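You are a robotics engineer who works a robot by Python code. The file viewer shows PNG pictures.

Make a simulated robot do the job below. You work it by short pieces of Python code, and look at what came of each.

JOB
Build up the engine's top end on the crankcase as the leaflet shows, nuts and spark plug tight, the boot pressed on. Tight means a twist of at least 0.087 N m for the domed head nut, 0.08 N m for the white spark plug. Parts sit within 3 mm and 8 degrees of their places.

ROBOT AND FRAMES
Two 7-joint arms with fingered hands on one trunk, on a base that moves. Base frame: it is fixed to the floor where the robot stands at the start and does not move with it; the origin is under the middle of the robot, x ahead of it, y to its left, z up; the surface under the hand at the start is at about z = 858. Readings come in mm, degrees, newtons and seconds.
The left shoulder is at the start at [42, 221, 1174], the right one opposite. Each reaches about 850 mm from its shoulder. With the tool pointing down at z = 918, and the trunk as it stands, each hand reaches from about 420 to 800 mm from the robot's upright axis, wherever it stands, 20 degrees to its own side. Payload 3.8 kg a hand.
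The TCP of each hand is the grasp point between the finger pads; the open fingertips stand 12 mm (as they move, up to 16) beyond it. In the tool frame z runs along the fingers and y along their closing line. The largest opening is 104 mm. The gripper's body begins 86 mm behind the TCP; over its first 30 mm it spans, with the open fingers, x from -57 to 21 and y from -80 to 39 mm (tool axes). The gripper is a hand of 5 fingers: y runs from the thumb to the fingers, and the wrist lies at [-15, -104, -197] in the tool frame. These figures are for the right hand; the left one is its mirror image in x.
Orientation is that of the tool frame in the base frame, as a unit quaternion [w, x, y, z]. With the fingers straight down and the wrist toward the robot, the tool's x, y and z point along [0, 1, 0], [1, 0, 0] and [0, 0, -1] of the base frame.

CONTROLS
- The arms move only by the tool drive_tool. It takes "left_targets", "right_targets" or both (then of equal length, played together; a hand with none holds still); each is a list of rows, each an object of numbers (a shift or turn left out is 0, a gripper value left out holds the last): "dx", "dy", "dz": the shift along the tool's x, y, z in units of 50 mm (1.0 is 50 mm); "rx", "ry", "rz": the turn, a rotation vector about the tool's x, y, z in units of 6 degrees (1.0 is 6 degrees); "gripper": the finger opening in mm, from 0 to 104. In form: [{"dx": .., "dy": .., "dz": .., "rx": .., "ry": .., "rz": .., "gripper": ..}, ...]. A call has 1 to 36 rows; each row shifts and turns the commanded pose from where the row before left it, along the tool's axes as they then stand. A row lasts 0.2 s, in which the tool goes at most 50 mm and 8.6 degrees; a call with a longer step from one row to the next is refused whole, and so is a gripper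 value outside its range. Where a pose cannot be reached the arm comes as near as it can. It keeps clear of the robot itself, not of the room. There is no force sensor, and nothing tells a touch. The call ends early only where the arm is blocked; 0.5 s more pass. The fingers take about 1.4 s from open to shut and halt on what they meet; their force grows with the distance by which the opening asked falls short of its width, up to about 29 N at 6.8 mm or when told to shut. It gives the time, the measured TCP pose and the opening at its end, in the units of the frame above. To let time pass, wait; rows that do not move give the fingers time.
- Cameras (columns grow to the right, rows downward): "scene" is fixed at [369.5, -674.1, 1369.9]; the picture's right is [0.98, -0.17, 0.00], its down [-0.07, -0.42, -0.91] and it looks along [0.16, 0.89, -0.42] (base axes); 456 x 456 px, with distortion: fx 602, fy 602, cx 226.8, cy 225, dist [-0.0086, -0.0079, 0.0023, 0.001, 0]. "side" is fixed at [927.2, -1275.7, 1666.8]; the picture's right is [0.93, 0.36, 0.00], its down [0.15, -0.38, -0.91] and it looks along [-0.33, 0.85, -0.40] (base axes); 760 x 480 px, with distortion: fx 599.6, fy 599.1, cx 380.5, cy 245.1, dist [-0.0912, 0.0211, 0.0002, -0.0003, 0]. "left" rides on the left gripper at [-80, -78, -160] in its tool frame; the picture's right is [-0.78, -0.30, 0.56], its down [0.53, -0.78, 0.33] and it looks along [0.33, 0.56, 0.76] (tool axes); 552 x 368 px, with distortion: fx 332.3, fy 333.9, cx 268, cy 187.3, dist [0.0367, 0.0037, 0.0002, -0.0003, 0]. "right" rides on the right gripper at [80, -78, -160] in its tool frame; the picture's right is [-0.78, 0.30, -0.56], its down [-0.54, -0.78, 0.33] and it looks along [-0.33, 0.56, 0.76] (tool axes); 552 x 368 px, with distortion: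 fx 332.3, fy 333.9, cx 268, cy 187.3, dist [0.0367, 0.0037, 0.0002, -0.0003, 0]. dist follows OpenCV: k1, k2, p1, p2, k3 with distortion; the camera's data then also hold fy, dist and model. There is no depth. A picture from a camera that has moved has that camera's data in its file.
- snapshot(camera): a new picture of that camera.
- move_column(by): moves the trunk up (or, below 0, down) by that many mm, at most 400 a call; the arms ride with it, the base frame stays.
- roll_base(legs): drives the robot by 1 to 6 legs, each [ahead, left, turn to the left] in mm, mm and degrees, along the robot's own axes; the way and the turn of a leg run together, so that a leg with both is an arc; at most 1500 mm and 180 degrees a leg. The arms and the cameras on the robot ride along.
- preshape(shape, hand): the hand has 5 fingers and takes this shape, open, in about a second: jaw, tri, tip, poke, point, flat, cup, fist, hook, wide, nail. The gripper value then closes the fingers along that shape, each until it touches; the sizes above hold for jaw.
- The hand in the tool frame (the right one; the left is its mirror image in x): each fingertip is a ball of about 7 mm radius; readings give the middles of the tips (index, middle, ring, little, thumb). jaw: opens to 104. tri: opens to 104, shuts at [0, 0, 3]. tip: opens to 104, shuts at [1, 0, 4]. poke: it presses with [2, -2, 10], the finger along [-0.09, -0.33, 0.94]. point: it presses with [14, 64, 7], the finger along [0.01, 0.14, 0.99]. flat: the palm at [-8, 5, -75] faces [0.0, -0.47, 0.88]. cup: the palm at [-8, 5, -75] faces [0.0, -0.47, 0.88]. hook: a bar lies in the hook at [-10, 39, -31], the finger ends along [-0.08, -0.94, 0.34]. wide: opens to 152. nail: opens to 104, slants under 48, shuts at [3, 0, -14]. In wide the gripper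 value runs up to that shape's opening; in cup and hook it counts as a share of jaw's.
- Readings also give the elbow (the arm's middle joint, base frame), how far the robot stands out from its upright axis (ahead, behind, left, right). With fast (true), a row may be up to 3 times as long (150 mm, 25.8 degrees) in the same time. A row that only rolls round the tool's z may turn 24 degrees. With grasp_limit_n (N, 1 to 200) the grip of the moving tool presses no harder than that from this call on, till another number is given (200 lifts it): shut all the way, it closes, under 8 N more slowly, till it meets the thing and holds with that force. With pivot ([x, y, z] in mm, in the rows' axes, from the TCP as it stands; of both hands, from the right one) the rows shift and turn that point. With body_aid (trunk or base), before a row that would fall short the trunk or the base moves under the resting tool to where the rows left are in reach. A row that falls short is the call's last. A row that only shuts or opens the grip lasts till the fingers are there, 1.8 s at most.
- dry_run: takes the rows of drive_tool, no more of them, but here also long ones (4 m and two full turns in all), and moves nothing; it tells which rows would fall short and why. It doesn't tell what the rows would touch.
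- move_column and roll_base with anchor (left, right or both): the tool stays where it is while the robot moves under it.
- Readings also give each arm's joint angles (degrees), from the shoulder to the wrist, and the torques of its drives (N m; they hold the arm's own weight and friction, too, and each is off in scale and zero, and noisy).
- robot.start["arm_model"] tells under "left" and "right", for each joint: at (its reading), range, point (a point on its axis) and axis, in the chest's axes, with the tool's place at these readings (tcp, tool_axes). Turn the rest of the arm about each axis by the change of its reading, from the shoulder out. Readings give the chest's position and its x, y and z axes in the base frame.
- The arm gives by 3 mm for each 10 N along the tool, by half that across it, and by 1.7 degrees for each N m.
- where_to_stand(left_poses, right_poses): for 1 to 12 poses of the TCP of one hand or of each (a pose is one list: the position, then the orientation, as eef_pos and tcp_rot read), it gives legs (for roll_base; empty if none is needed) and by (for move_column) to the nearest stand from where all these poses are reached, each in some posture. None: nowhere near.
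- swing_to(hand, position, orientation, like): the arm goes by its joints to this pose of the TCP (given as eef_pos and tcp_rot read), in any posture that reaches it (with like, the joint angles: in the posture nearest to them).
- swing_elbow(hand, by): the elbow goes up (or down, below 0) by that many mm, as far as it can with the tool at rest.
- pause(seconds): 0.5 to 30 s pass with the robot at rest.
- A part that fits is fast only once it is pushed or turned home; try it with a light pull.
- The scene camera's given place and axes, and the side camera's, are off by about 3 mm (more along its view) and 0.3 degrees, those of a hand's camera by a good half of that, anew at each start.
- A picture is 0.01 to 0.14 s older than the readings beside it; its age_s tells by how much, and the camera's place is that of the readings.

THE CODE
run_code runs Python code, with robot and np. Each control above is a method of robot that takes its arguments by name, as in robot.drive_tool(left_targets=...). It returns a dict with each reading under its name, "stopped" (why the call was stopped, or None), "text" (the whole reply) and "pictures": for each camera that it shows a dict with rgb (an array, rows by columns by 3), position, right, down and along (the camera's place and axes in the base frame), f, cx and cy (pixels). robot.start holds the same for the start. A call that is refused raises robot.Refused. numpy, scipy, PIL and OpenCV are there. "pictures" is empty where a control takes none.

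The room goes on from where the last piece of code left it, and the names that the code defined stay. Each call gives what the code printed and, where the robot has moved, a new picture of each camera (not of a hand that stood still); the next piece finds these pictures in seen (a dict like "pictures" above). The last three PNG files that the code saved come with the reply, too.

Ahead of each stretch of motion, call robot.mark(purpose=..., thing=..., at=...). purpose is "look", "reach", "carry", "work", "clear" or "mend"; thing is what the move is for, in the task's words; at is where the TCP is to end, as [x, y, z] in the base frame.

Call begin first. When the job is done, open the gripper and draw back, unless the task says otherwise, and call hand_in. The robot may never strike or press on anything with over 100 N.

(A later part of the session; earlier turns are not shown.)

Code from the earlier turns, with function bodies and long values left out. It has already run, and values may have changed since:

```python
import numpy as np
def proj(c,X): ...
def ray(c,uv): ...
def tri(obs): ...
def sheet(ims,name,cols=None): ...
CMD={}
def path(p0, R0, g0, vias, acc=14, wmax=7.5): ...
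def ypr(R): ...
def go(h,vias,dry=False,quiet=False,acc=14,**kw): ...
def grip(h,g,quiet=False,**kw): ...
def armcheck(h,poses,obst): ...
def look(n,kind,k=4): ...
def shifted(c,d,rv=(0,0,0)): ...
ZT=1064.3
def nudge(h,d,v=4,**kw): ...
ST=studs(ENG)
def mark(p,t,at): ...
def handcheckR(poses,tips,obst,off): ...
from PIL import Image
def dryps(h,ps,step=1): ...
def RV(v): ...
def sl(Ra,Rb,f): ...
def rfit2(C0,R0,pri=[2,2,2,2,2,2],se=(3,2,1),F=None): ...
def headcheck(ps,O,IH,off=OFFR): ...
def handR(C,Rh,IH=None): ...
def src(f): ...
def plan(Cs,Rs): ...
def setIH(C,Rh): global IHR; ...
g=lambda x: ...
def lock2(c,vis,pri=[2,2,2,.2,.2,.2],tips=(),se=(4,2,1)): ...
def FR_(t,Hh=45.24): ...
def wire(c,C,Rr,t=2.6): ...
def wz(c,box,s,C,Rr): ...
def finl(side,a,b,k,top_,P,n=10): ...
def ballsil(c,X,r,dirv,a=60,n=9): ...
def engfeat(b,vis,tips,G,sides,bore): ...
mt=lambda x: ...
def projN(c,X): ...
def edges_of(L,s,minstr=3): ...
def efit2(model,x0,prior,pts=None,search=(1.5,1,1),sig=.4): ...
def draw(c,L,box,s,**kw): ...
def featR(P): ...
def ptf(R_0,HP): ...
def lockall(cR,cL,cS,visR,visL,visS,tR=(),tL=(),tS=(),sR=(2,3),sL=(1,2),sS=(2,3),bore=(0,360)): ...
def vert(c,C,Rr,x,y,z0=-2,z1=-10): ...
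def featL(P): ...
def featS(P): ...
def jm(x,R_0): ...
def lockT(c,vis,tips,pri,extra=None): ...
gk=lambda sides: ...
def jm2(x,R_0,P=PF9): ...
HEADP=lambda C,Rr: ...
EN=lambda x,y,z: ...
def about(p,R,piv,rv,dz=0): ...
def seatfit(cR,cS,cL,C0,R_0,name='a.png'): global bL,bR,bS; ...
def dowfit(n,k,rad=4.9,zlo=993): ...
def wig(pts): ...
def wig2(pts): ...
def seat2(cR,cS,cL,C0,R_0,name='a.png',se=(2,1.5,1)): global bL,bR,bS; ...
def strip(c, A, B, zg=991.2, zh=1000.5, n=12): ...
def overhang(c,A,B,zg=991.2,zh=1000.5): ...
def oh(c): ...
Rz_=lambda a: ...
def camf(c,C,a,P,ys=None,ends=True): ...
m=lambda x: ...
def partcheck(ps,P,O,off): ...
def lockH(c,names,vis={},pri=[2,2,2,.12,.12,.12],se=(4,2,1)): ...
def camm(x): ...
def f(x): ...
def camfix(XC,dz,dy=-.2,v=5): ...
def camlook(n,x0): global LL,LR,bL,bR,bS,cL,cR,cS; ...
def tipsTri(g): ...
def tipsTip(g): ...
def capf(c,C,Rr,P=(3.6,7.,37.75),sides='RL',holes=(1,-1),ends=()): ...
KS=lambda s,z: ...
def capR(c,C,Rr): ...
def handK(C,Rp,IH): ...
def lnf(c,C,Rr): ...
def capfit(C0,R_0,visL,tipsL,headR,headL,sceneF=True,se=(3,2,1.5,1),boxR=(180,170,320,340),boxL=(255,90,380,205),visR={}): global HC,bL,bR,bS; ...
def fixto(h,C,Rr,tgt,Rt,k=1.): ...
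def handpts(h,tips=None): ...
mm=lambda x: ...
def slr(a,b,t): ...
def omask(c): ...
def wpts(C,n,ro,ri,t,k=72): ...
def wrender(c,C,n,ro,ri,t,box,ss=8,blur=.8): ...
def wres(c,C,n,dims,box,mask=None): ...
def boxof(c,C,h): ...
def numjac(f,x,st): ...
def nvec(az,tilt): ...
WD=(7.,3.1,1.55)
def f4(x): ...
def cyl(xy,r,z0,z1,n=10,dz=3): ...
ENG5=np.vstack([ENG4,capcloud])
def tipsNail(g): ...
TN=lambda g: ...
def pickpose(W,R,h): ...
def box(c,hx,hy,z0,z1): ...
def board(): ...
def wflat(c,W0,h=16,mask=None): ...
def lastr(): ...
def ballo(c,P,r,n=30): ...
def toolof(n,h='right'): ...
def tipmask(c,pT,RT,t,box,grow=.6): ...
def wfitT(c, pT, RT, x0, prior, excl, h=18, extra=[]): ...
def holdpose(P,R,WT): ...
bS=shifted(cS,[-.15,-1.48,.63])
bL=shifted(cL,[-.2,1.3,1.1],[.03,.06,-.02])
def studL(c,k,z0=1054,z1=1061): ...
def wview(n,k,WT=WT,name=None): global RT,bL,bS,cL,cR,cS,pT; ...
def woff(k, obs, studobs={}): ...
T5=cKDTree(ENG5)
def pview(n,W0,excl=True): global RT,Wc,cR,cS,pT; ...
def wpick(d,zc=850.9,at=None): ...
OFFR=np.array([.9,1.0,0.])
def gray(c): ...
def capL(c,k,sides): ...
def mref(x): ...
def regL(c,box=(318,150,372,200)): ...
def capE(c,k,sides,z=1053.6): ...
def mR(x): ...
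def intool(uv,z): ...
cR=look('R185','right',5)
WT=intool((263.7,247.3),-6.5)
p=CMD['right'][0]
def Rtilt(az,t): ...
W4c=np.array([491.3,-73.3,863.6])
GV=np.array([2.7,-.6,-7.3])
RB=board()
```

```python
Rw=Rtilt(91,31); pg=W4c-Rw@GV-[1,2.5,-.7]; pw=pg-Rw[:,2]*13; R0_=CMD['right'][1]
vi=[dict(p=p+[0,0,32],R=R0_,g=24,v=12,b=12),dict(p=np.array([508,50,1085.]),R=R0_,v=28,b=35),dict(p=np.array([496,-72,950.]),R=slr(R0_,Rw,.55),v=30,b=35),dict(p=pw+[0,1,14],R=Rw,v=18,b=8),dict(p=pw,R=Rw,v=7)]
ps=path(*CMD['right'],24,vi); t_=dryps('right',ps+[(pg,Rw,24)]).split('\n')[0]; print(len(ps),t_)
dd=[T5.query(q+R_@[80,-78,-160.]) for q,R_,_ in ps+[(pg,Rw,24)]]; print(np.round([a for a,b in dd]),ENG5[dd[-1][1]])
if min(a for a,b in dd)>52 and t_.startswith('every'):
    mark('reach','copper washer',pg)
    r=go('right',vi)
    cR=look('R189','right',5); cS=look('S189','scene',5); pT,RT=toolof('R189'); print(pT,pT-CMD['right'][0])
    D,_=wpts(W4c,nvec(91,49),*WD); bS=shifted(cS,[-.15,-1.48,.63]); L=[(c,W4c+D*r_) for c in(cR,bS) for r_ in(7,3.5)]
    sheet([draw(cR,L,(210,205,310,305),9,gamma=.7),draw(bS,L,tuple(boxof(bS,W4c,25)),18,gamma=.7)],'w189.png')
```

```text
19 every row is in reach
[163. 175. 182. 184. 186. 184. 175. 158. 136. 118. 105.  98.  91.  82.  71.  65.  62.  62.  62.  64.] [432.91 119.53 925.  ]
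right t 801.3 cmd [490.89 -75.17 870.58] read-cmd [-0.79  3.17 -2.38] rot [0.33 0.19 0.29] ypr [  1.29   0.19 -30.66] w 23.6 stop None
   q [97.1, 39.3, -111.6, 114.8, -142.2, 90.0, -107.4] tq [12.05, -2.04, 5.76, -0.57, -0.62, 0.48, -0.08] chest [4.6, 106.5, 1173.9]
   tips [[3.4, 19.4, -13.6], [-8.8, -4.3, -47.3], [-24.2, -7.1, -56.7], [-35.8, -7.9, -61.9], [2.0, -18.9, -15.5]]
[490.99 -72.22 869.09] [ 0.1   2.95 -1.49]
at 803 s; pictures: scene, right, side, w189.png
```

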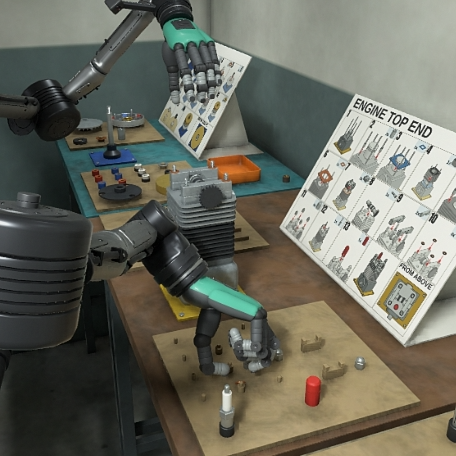

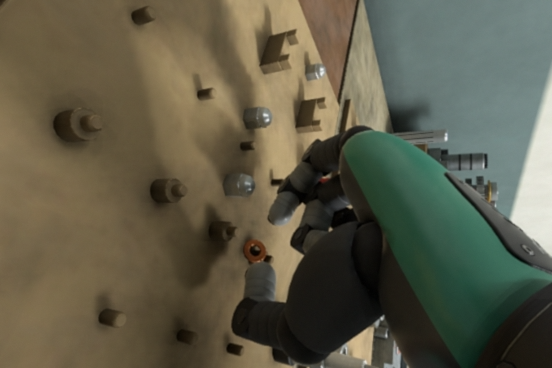

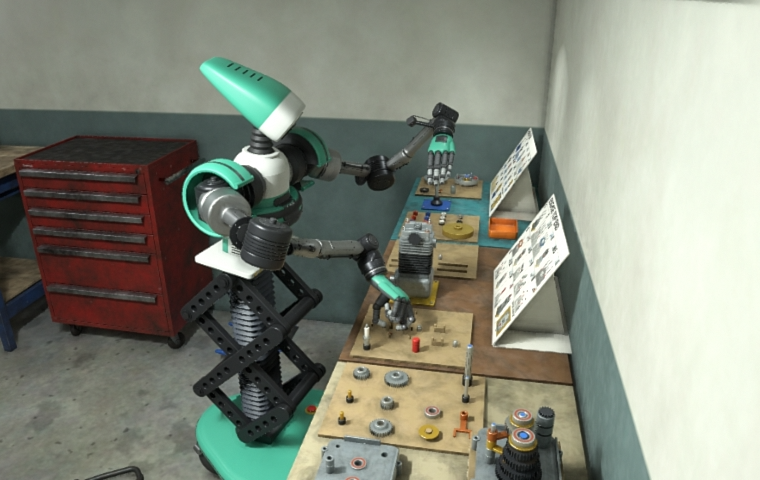

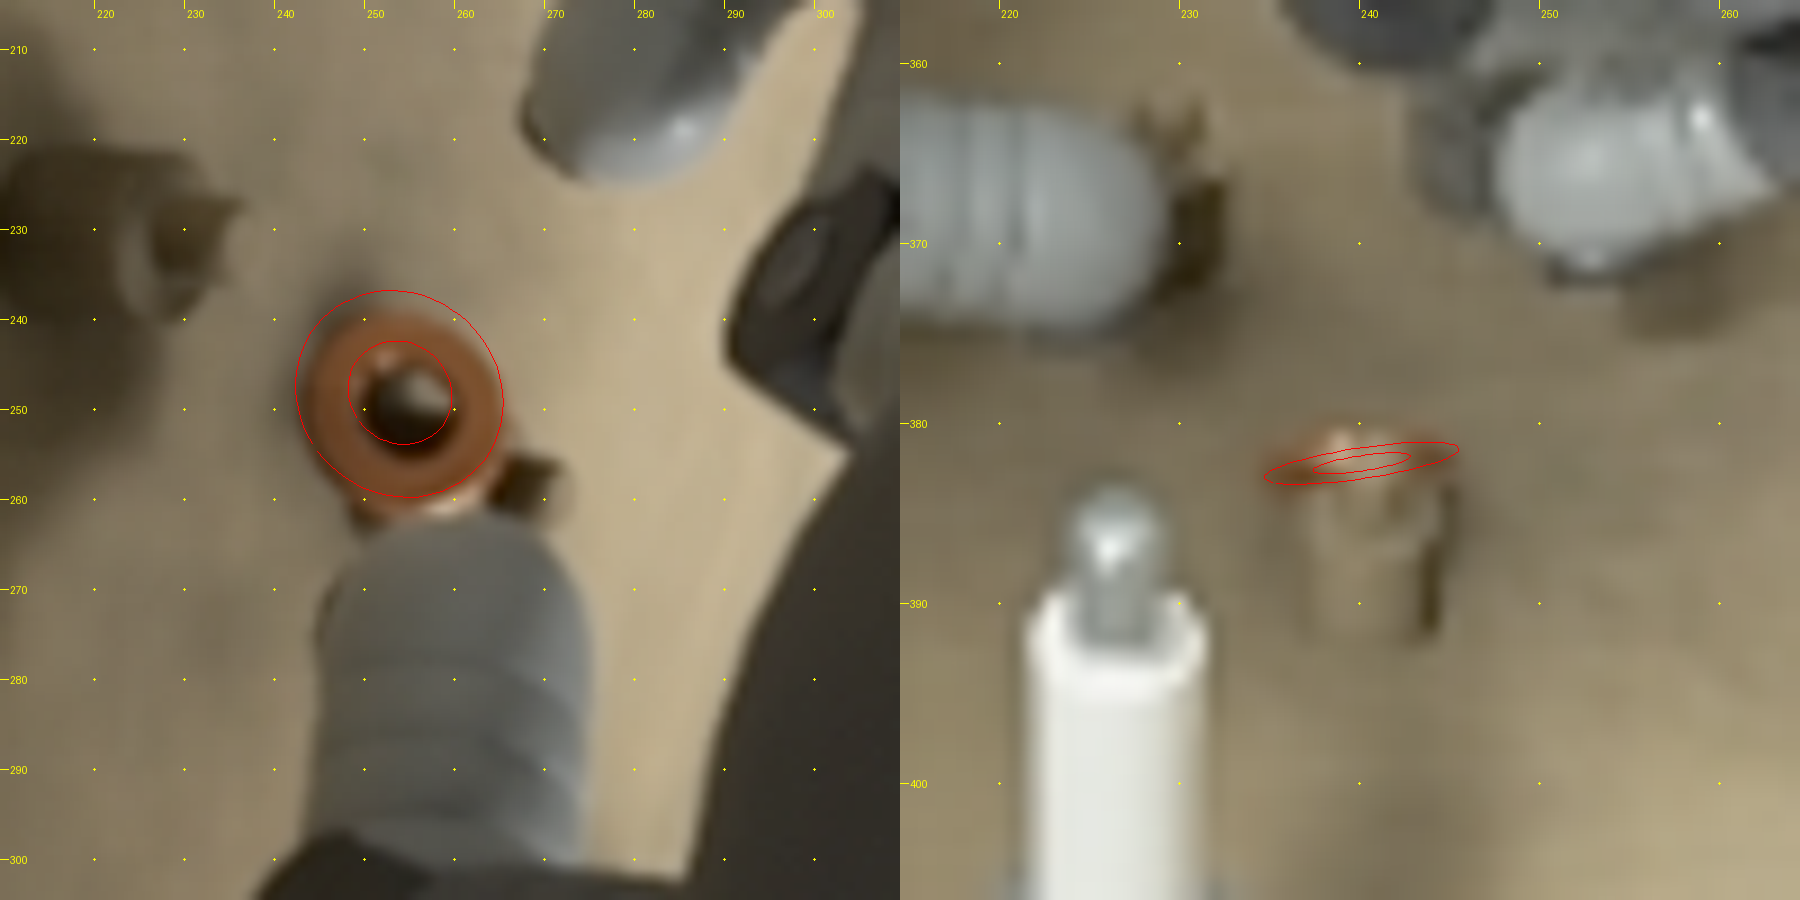

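```python
t=np.array(lastr()['right_fingertips']); tm=np.array([[3.2,19.2,-13.6],[2.8,-19.8,-15.3]])
print([proj(bS,pT+RT@q).round(1) for q in tm],[proj(cR,pT+RT@q).round(1) for q in tm])
L=[ballo(c,pT+RT@q,7) for q in tm for c in(cR,bS)]
X,res=tri([(cR,(254.8,250.2)),(bS,(239.9,382.0))]); print(X,res,(X-pT)@RT)
sheet([draw(cR,L,(230,195,310,295),9,gamma=.7),draw(bS,L,(210,350,270,400),18,gamma=.7)],'w189b.png')
```

```text
[array([252.8, 365.4]), array([223.1, 367.8])] [array([279.8, 211.6]), array([261. , 274.4])]
[490.41 -73.93 864.29] [ 0.11 -0.15 -0.34  0.21] [ 0.99 -0.62  4.99]
at 803 s; pictures: none, as the robot has not moved
```

View /workdir/runs/start0/w189b.png

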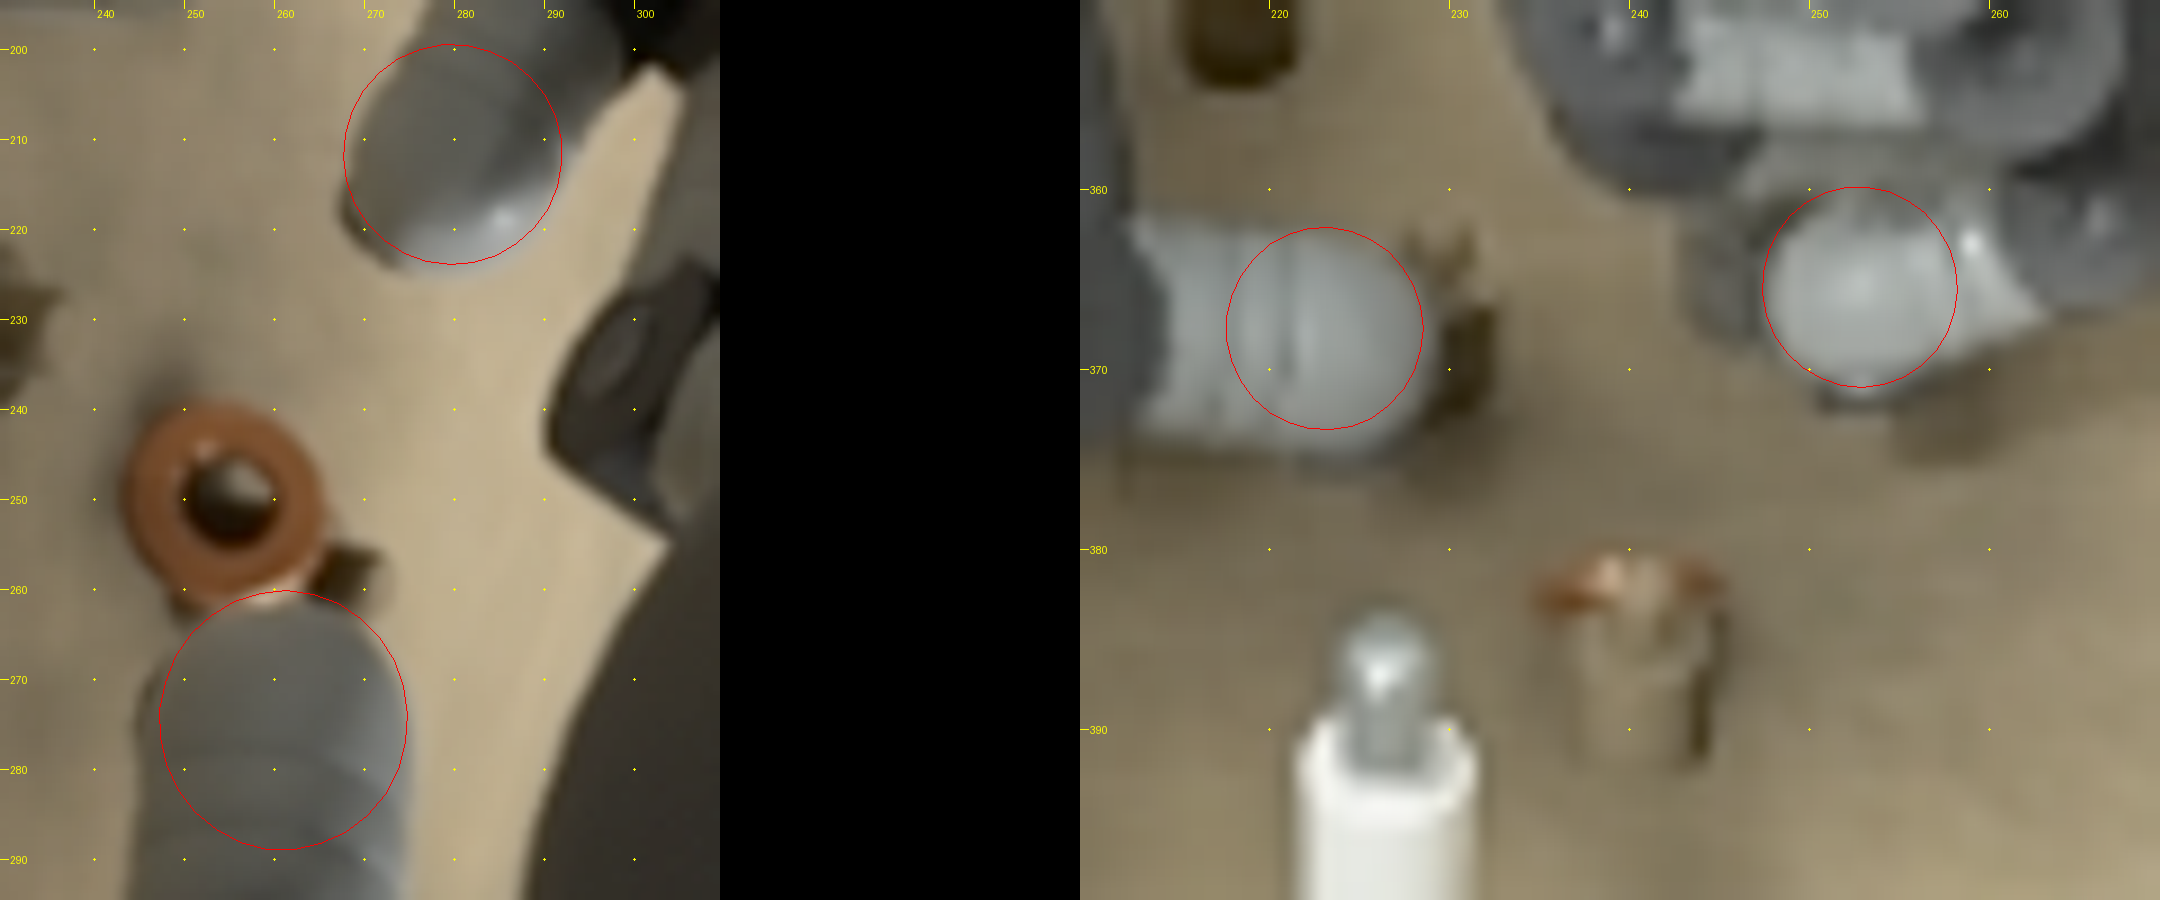

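```python
X,res=tri([(cR,(254.8,250.2)),(bS,(239.4,381.2))]); print(X,res,(X-pT)@RT)
GV=np.array([2.5,-.8,-8.3]); R1=CMD['right'][1]@RV([-2.5,0,0]); print(ypr(R1),(R1@[0,-40,0])[2])
if (R1@[0,-40,0])[2]<0: R1=CMD['right'][1]@RV([2.5,0,0])
pg=CMD['right'][0]+(X-(RT@CMD['right'][1].T@R1)@GV-pT); print(pg,pg-CMD['right'][0])
r=go('right',[dict(p=pg,R=R1,v=3)])
cR=look('R190','right',5); cS=look('S190','scene',5); pT,RT=toolof('R190'); print(pT,pT-CMD['right'][0]); bS=shifted(cS,[-.15,-1.48,.63])
L=[ballo(c,pT+RT@q,7) for q in tm for c in(cR,bS)]; print(proj(cR,pT+RT@GV),proj(bS,pT+RT@GV))
sheet([draw(cR,L,(230,195,310,295),9,gamma=.7),draw(bS,L,(205,355,270,405),18,gamma=.7)],'w190.png',2)
Image.open('w190.png').crop((0,0,2340,900)).resize((1950,750)).save('w190.png')
```

```text
[489.92 -73.03 864.9 ] [ 0.11 -0.15 -0.34  0.21] [ 1.47 -1.08  4.  ]
[  2.29  -2.14 -31.02] -1.4955645010489955
[490.41 -82.36 860.5 ] [ -0.48  -7.19 -10.07]
right t 806.0 cmd [490.41 -82.36 860.5 ] read-cmd [ 0.69  3.96 -2.7 ] rot [0.36 0.1  0.5 ] ypr [  0.22   2.25 -30.66] w 23.6 stop None
   q [96.4, 39.5, -111.6, 113.1, -140.6, 89.3, -108.3] tq [11.89, -0.78, 5.41, -0.86, -0.6, 0.32, -0.07] chest [4.5, 106.5, 1173.9]
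   tips [[3.4, 19.4, -13.6], [-8.8, -4.3, -47.3], [-24.2, -7.1, -56.7], [-35.8, -7.9, -61.9], [2.0, -18.9, -15.5]]
[490.78 -78.89 858.88] [ 0.37  3.47 -1.62]
[265.23 244.52] [239.18 381.21]
at 808 s; pictures: scene, right, side, w190.png
```

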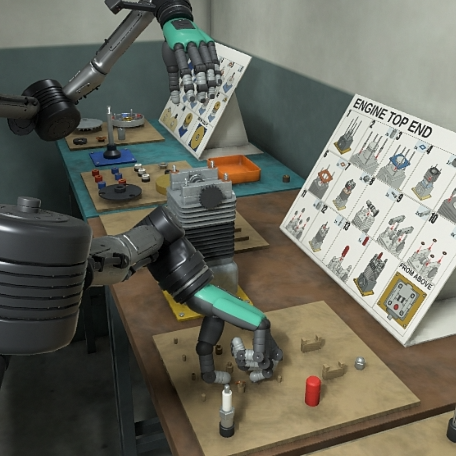

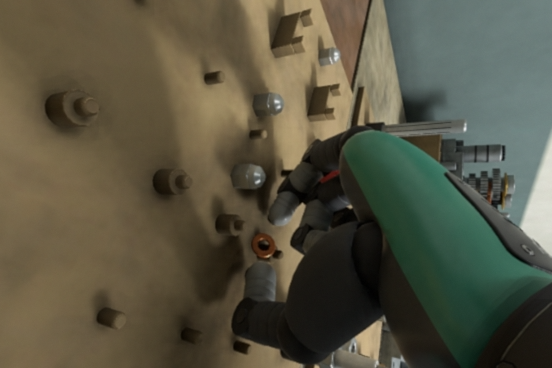

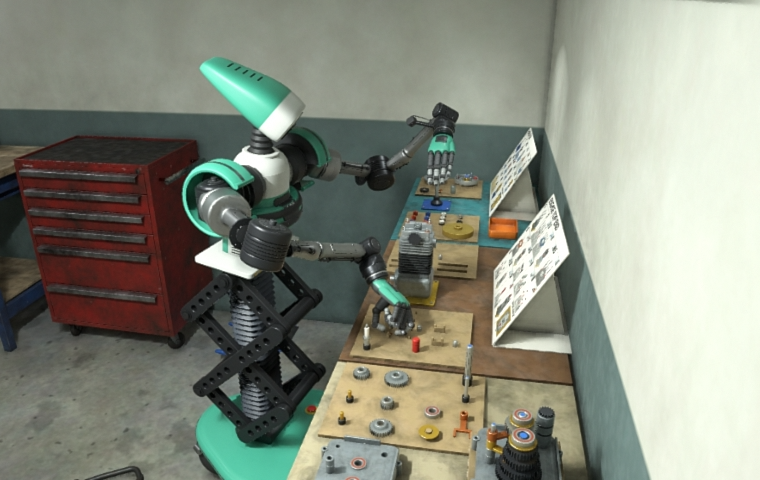

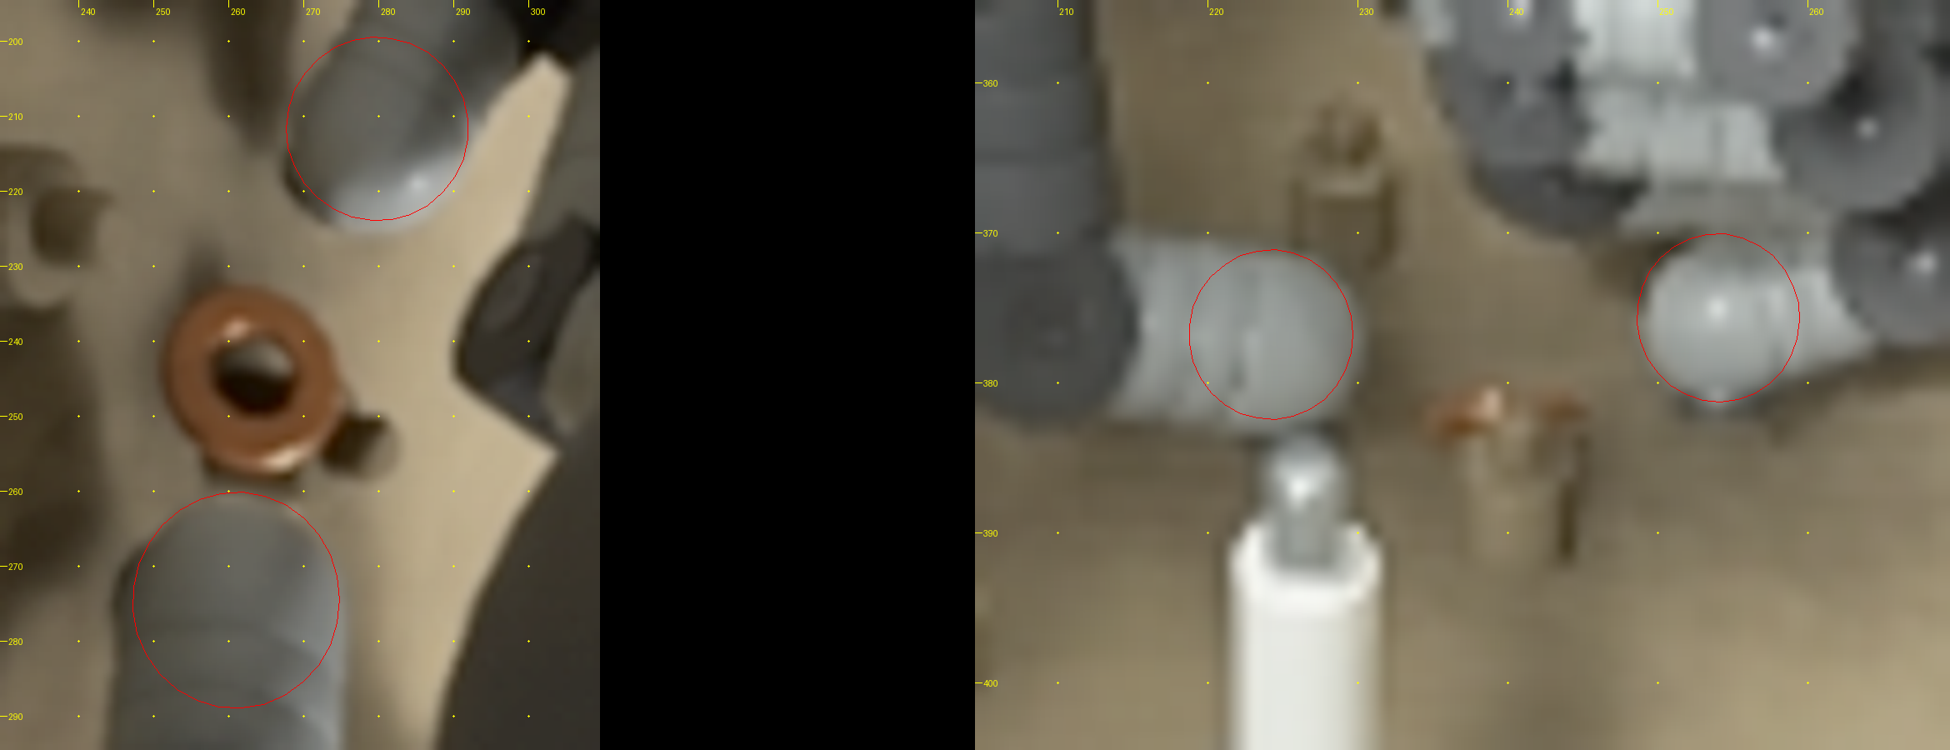

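```python
r=nudge('right',RT@np.array([1.6,-.3,.2]),v=2)
cR=look('R191','right',5); cS=look('S191','scene',5); pT,RT=toolof('R191'); print(pT,pT-CMD['right'][0]); bS=shifted(cS,[-.15,-1.48,.63])
L=[ballo(c,pT+RT@q,7) for q in tm for c in(cR,bS)]; print(proj(cR,pT+RT@GV),proj(bS,pT+RT@GV))
sheet([draw(cR,L,(230,205,310,285),9,gamma=.7),draw(bS,L,(210,360,268,400),17,gamma=.7)],'w191.png',2)
Image.open('w191.png').crop((0,0,1972,720)).save('w191.png')
```

```text
right t 810.2 cmd [490.07 -81.09 859.53] read-cmd [ 0.03  1.59 -2.13] rot [0.36 0.1  0.5 ] ypr [  0.22   2.25 -30.66] w 23.6 stop None
   q [96.3, 39.2, -111.7, 112.8, -140.7, 89.2, -108.2] tq [11.92, -1.65, 5.55, -0.77, -0.64, 0.46, -0.04] chest [4.4, 106.4, 1173.9]
   tips [[3.4, 19.4, -13.6], [-8.8, -4.3, -47.3], [-24.2, -7.1, -56.7], [-35.8, -7.9, -61.9], [2.0, -18.9, -15.5]]
[491.35 -77.73 857.43] [ 1.28  3.35 -2.09]
[265.23 244.52] [239.43 381.48]
at 812 s; pictures: scene, side, w191.png
```

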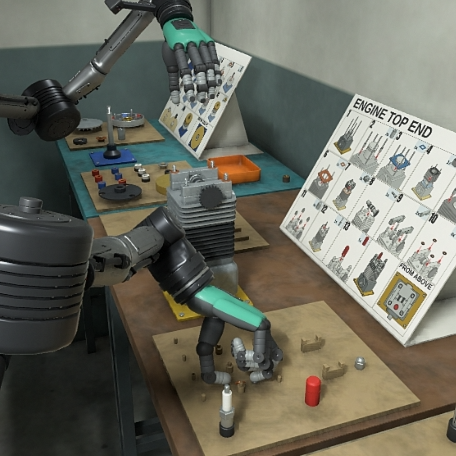

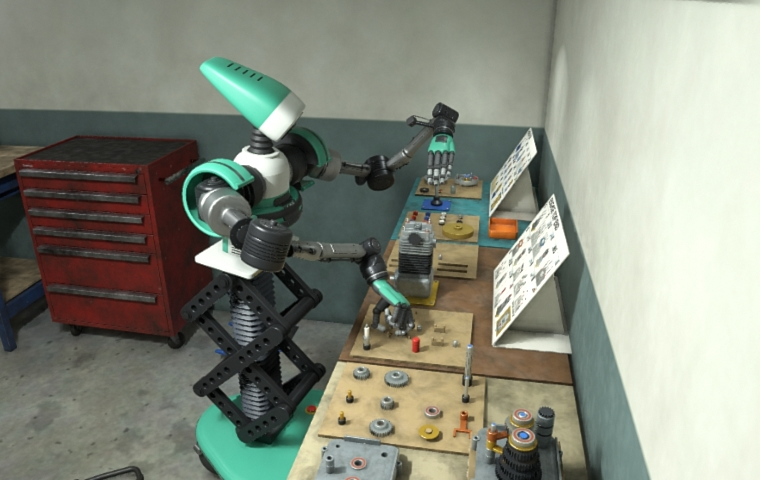

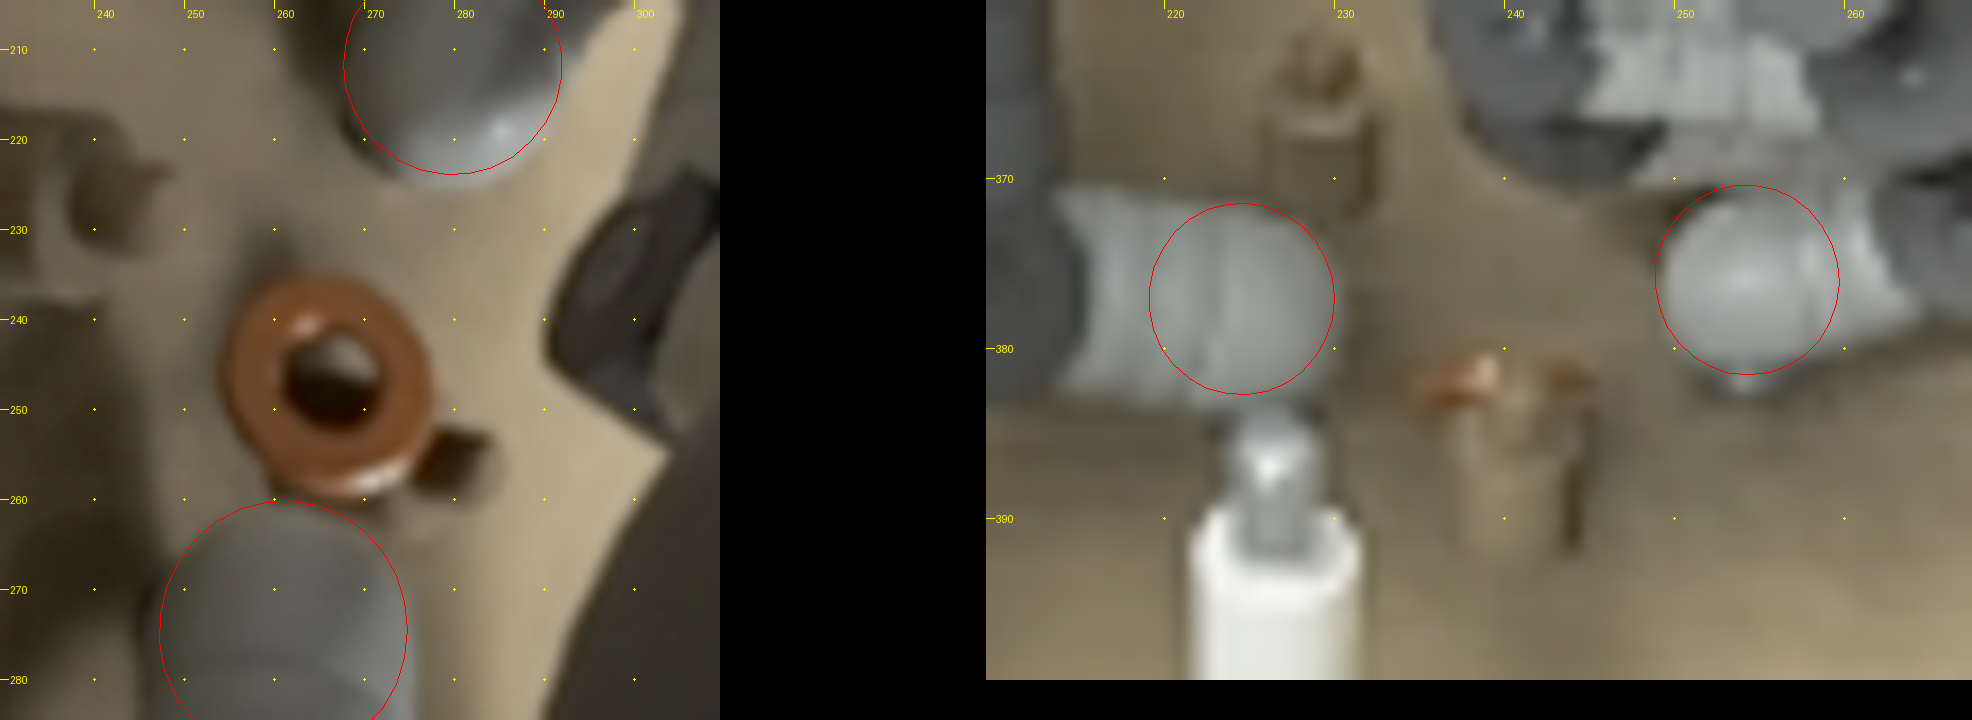

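```python
r=grip('right',0,grasp_limit_n=5)
cR=look('R192','right',5); cS=look('S192','scene',5); pT,RT=toolof('R192'); bS=shifted(cS,[-.15,-1.48,.63])
sheet([draw(cR,[],(230,205,310,285),9,gamma=.7),draw(bS,[],(215,360,265,400),17,gamma=.7)],'w192.png',2)
```

```text
right t 815.4 cmd [490.07 -81.09 859.53] read-cmd [ 0.03  1.49 -2.13] rot [0.34 0.08 0.42] ypr [  0.15   2.23 -30.69] w 6.1 stop None
   q [96.2, 39.2, -111.7, 112.8, -140.7, 89.2, -108.2] tq [12.44, -1.24, 5.53, -0.41, -0.68, 0.43, -0.06] chest [4.5, 106.5, 1173.9]
   tips [[4.3, 9.3, -13.1], [-9.3, -4.0, -53.1], [-25.5, -6.8, -61.7], [-36.2, -7.9, -67.1], [2.8, -14.1, -14.7]]
at 817 s; pictures: scene, right, side, w192.png
```

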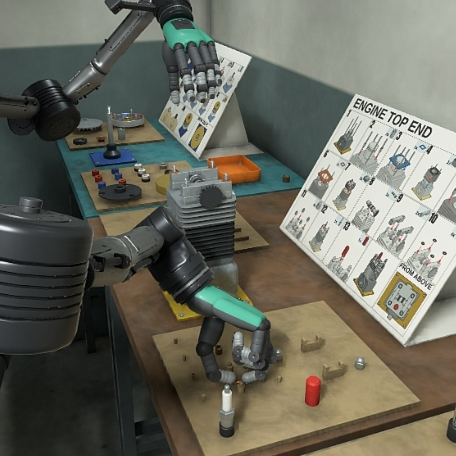

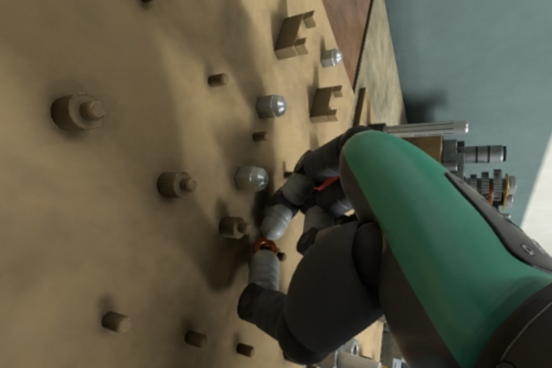

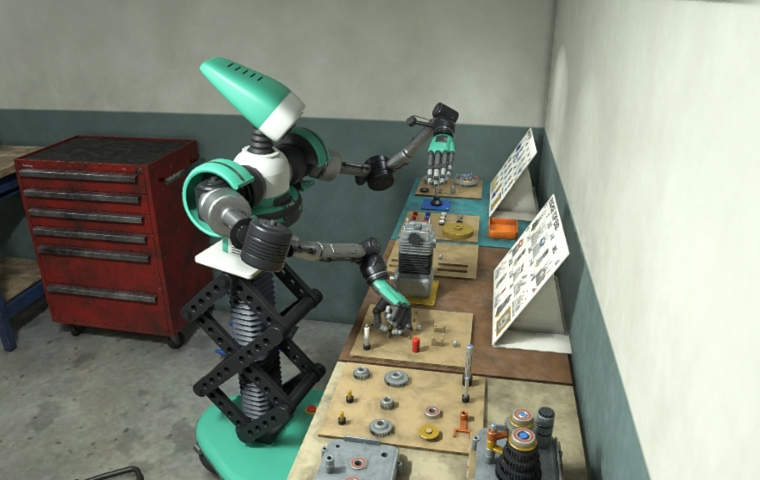

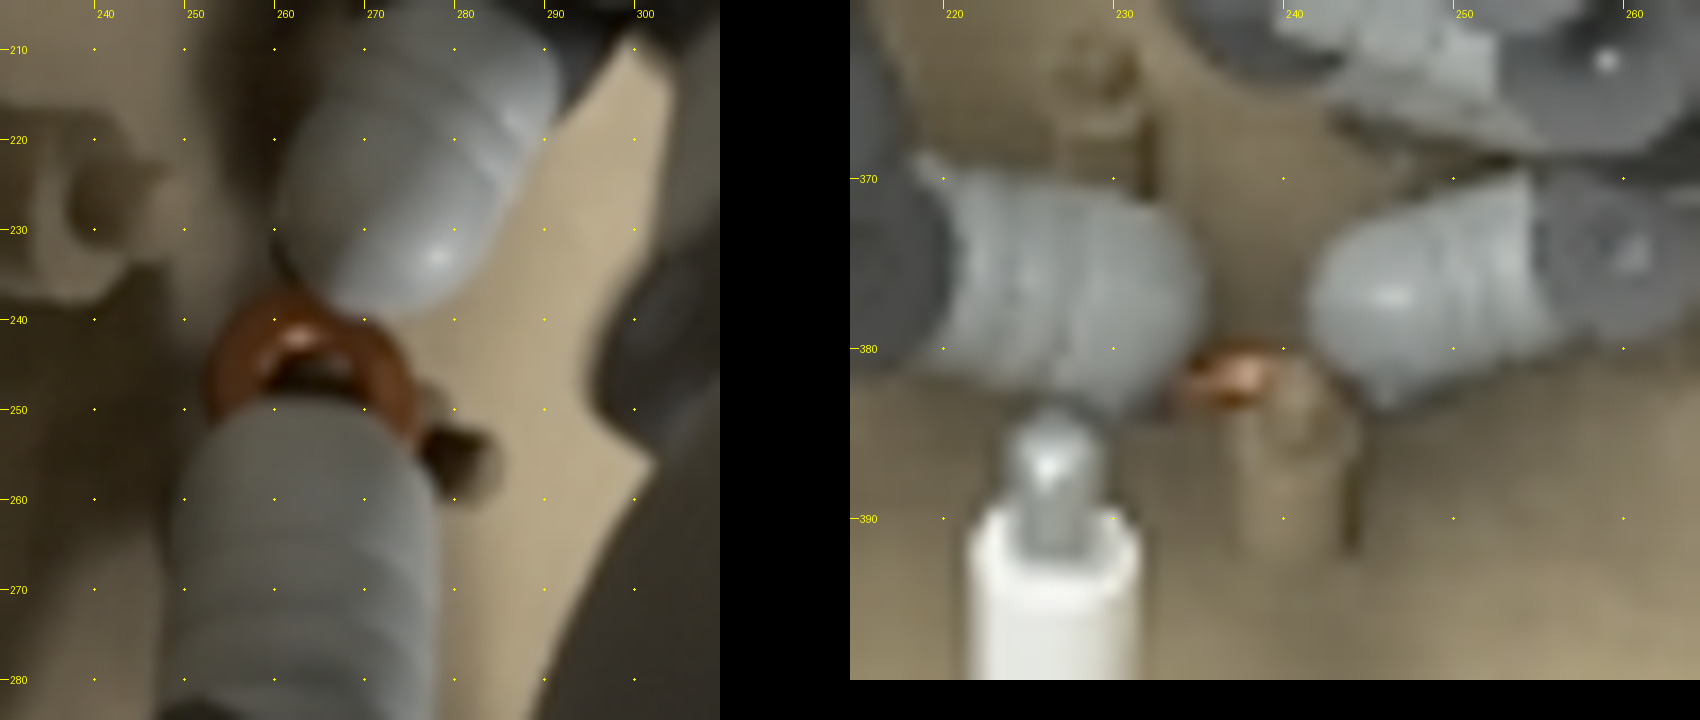

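```python
mark('carry','copper washer',[*ST['NR'],1053])
p=CMD['right'][0]
r=go('right',[dict(p=p+[0,1.5,3],v=2,b=0),dict(p=p+[0,3,26],v=8)])
cR=look('R193','right',5); cS=look('S193','scene',5); pT,RT=toolof('R193'); bS=shifted(cS,[-.15,-1.48,.63])
x,Wp,Wn=wfitT(cR,pT,RT,np.array([1.8,-2.5,-7.5,0,-15.]),np.array([3,3,.7,8,25]),[(263.5,264,17),(273,226,14.5),(255,268,12)]); print(Wn)
D,_=wpts(Wp,Wn,*WD); L=[(c,Wp+D*r_+Wn*z) for c in(cR,bS) for r_,z in((7,.4),(3.5,.7))]
sheet([draw(cR,L,(235,210,295,280),13,gamma=.7),draw(bS,L,tuple(boxof(bS,Wp,20)),22,gamma=.7)],'w193.png',2)
```

```text
right t 818.4 cmd [490.07 -78.09 885.53] read-cmd [ 0.23  3.09 -1.83] rot [0.36 0.1  0.5 ] ypr [  0.22   2.25 -30.66] w 5.6 stop None
   q [98.7, 39.9, -109.8, 114.7, -137.9, 91.2, -109.7] tq [12.54, -2.15, 5.5, -0.94, -0.63, 0.42, -0.13] chest [4.4, 106.4, 1173.9]
   tips [[4.3, 9.3, -13.1], [-8.6, -3.1, -57.1], [-25.3, -5.1, -63.6], [-37.3, -5.9, -69.5], [2.6, -13.8, -13.8]]
washer in tool [  1.11  -2.58  -6.17  15.59 -12.82] sd [0.34 0.38 0.68 2.72 1.87] 112.0
[0.29 0.67 0.69]
at 820 s; pictures: scene, right, side, w193.png
```

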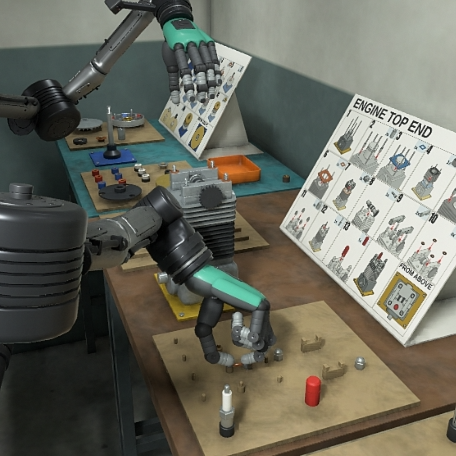

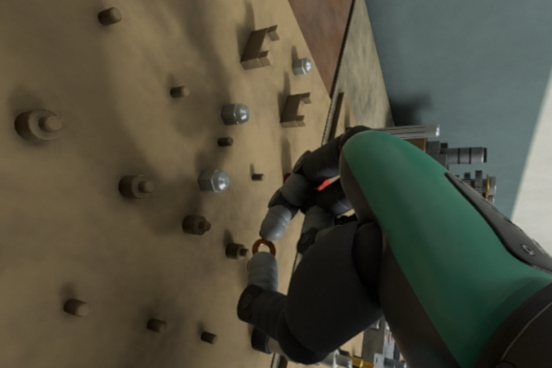

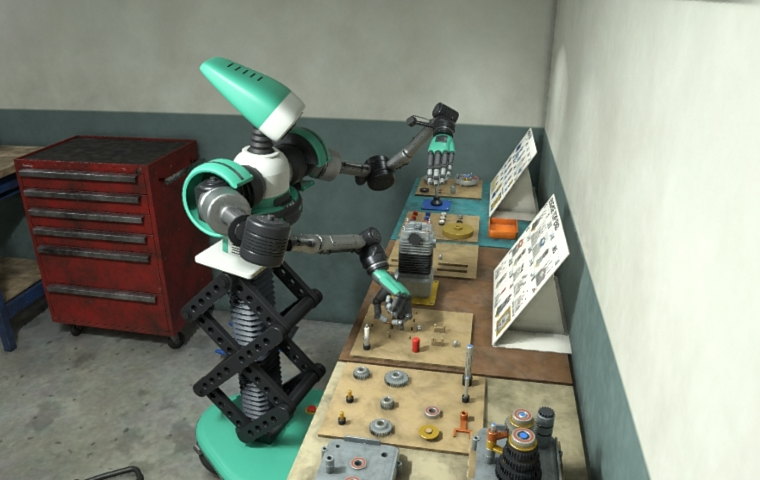

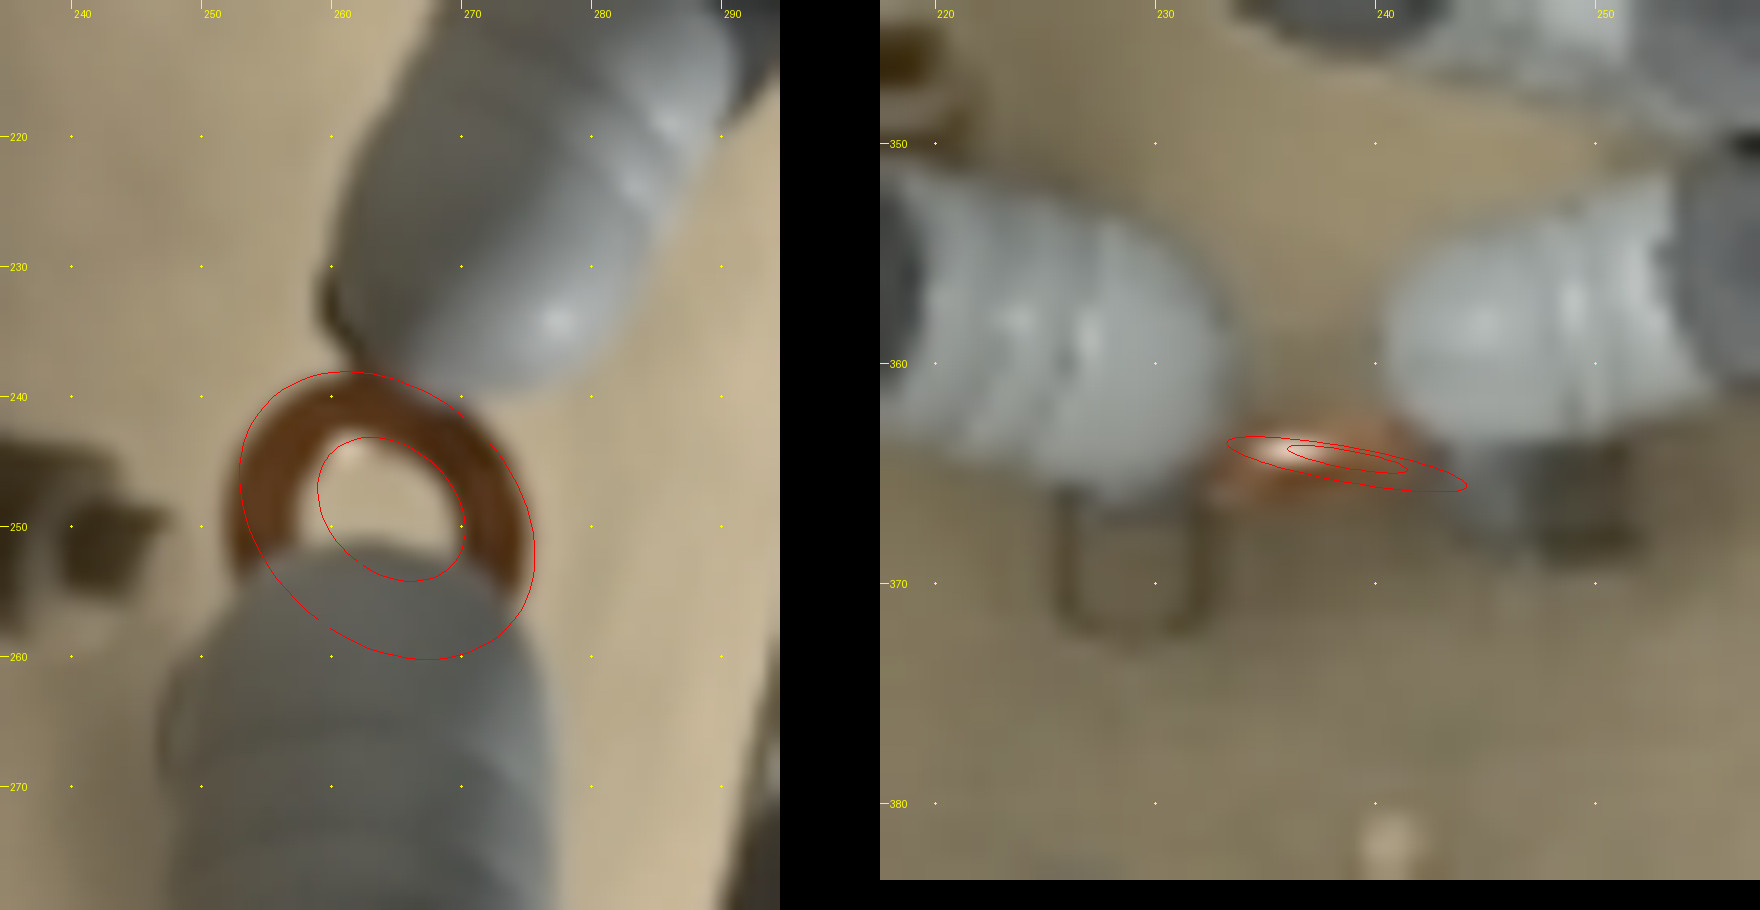

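```python
WT=intool((263.5,250.5),-6.0) if False else None
d_=ray(cR,(263.5,250.5)); d_=d_[1] if isinstance(d_,tuple) else d_
o=(cR['position']-pT)@RT; dv=np.array(d_)@RT; WT=o+dv*((-6.0-o[2])/dv[2]); print(WT)
Rp=Rtilt(80,-9); print(ypr(Rp)); ph=holdpose([*ST['NR'],ZT+4.5],Rp,WT)-[0,.5,0]; R0_=CMD['right'][1]; p=CMD['right'][0]
vi=[dict(p=p+[0,0,50],R=slr(R0_,Rp,.15),v=16,b=25),dict(p=np.array([478,-20,1050.]),R=slr(R0_,Rp,.7),v=26,b=45),dict(p=np.array([455,100,1098.]),R=Rp,v=24,b=30),dict(p=ph+[0,0,22],R=Rp,v=15,b=10),dict(p=ph,R=Rp,v=6)]
ps=path(*CMD['right'],0,vi); t_=dryps('right',ps).split('\n')[0]; print(len(ps),t_); armcheck('right',ps,ENG5); hc=handcheckR(ps[:-4],TN(8),ENG5,OFFR); print(hc)
O=ENG5[np.hypot(*(ENG5[:,:2]-ST['NR']).T)>9]; print(handcheckR([(ph-[0,0,9],Rp,24)],TN(24),O,OFFR))
if t_.startswith('every') and hc[0]>12:
    r=go('right',vi); wview(194,'NR',WT)
```

```text
[ 1.14 -3.32 -6.  ]
[-10.   0.   9.]
21 every row is in reach
{'fore': 96, 'wrist': 98, 'cam': 31, 'upper': 350} q [ 109.   25.  -86.  115. -114.   92.  -79.] e 0.1
(np.float64(29.6), 16, 19, array([ 447.,  144., 1062.]))
(np.float64(6.2), 0, 2, array([ 480.,  134., 1058.]))
right t 827.0 cmd [ 451.9   141.76 1062.7 ] read-cmd [ 0.2   1.44 -2.2 ] rot [0.2  0.01 0.32] ypr [-9.68  0.05  9.19] w 6.4 stop None
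   q [107.6, 24.9, -86.0, 114.5, -115.2, 91.6, -78.9] tq [11.2, -1.83, 5.45, -1.82, -0.75, -0.02, -0.08] chest [4.3, 106.4, 1174.9]
   tips [[3.4, 8.8, -13.8], [-8.6, -3.1, -57.1], [-25.3, -5.1, -63.6], [-37.3, -5.9, -69.5], [2.5, -13.9, -15.0]]
tool [ 453.23  141.56 1060.83] [ 1.32 -0.2  -1.87]
pred off [ 0.4  -1.72  2.62] [array([263.5, 250.5]), array([326. ,  99.4]), array([185.7, 176.9])]
at 829 s; pictures: scene, right, side, w194.png
```

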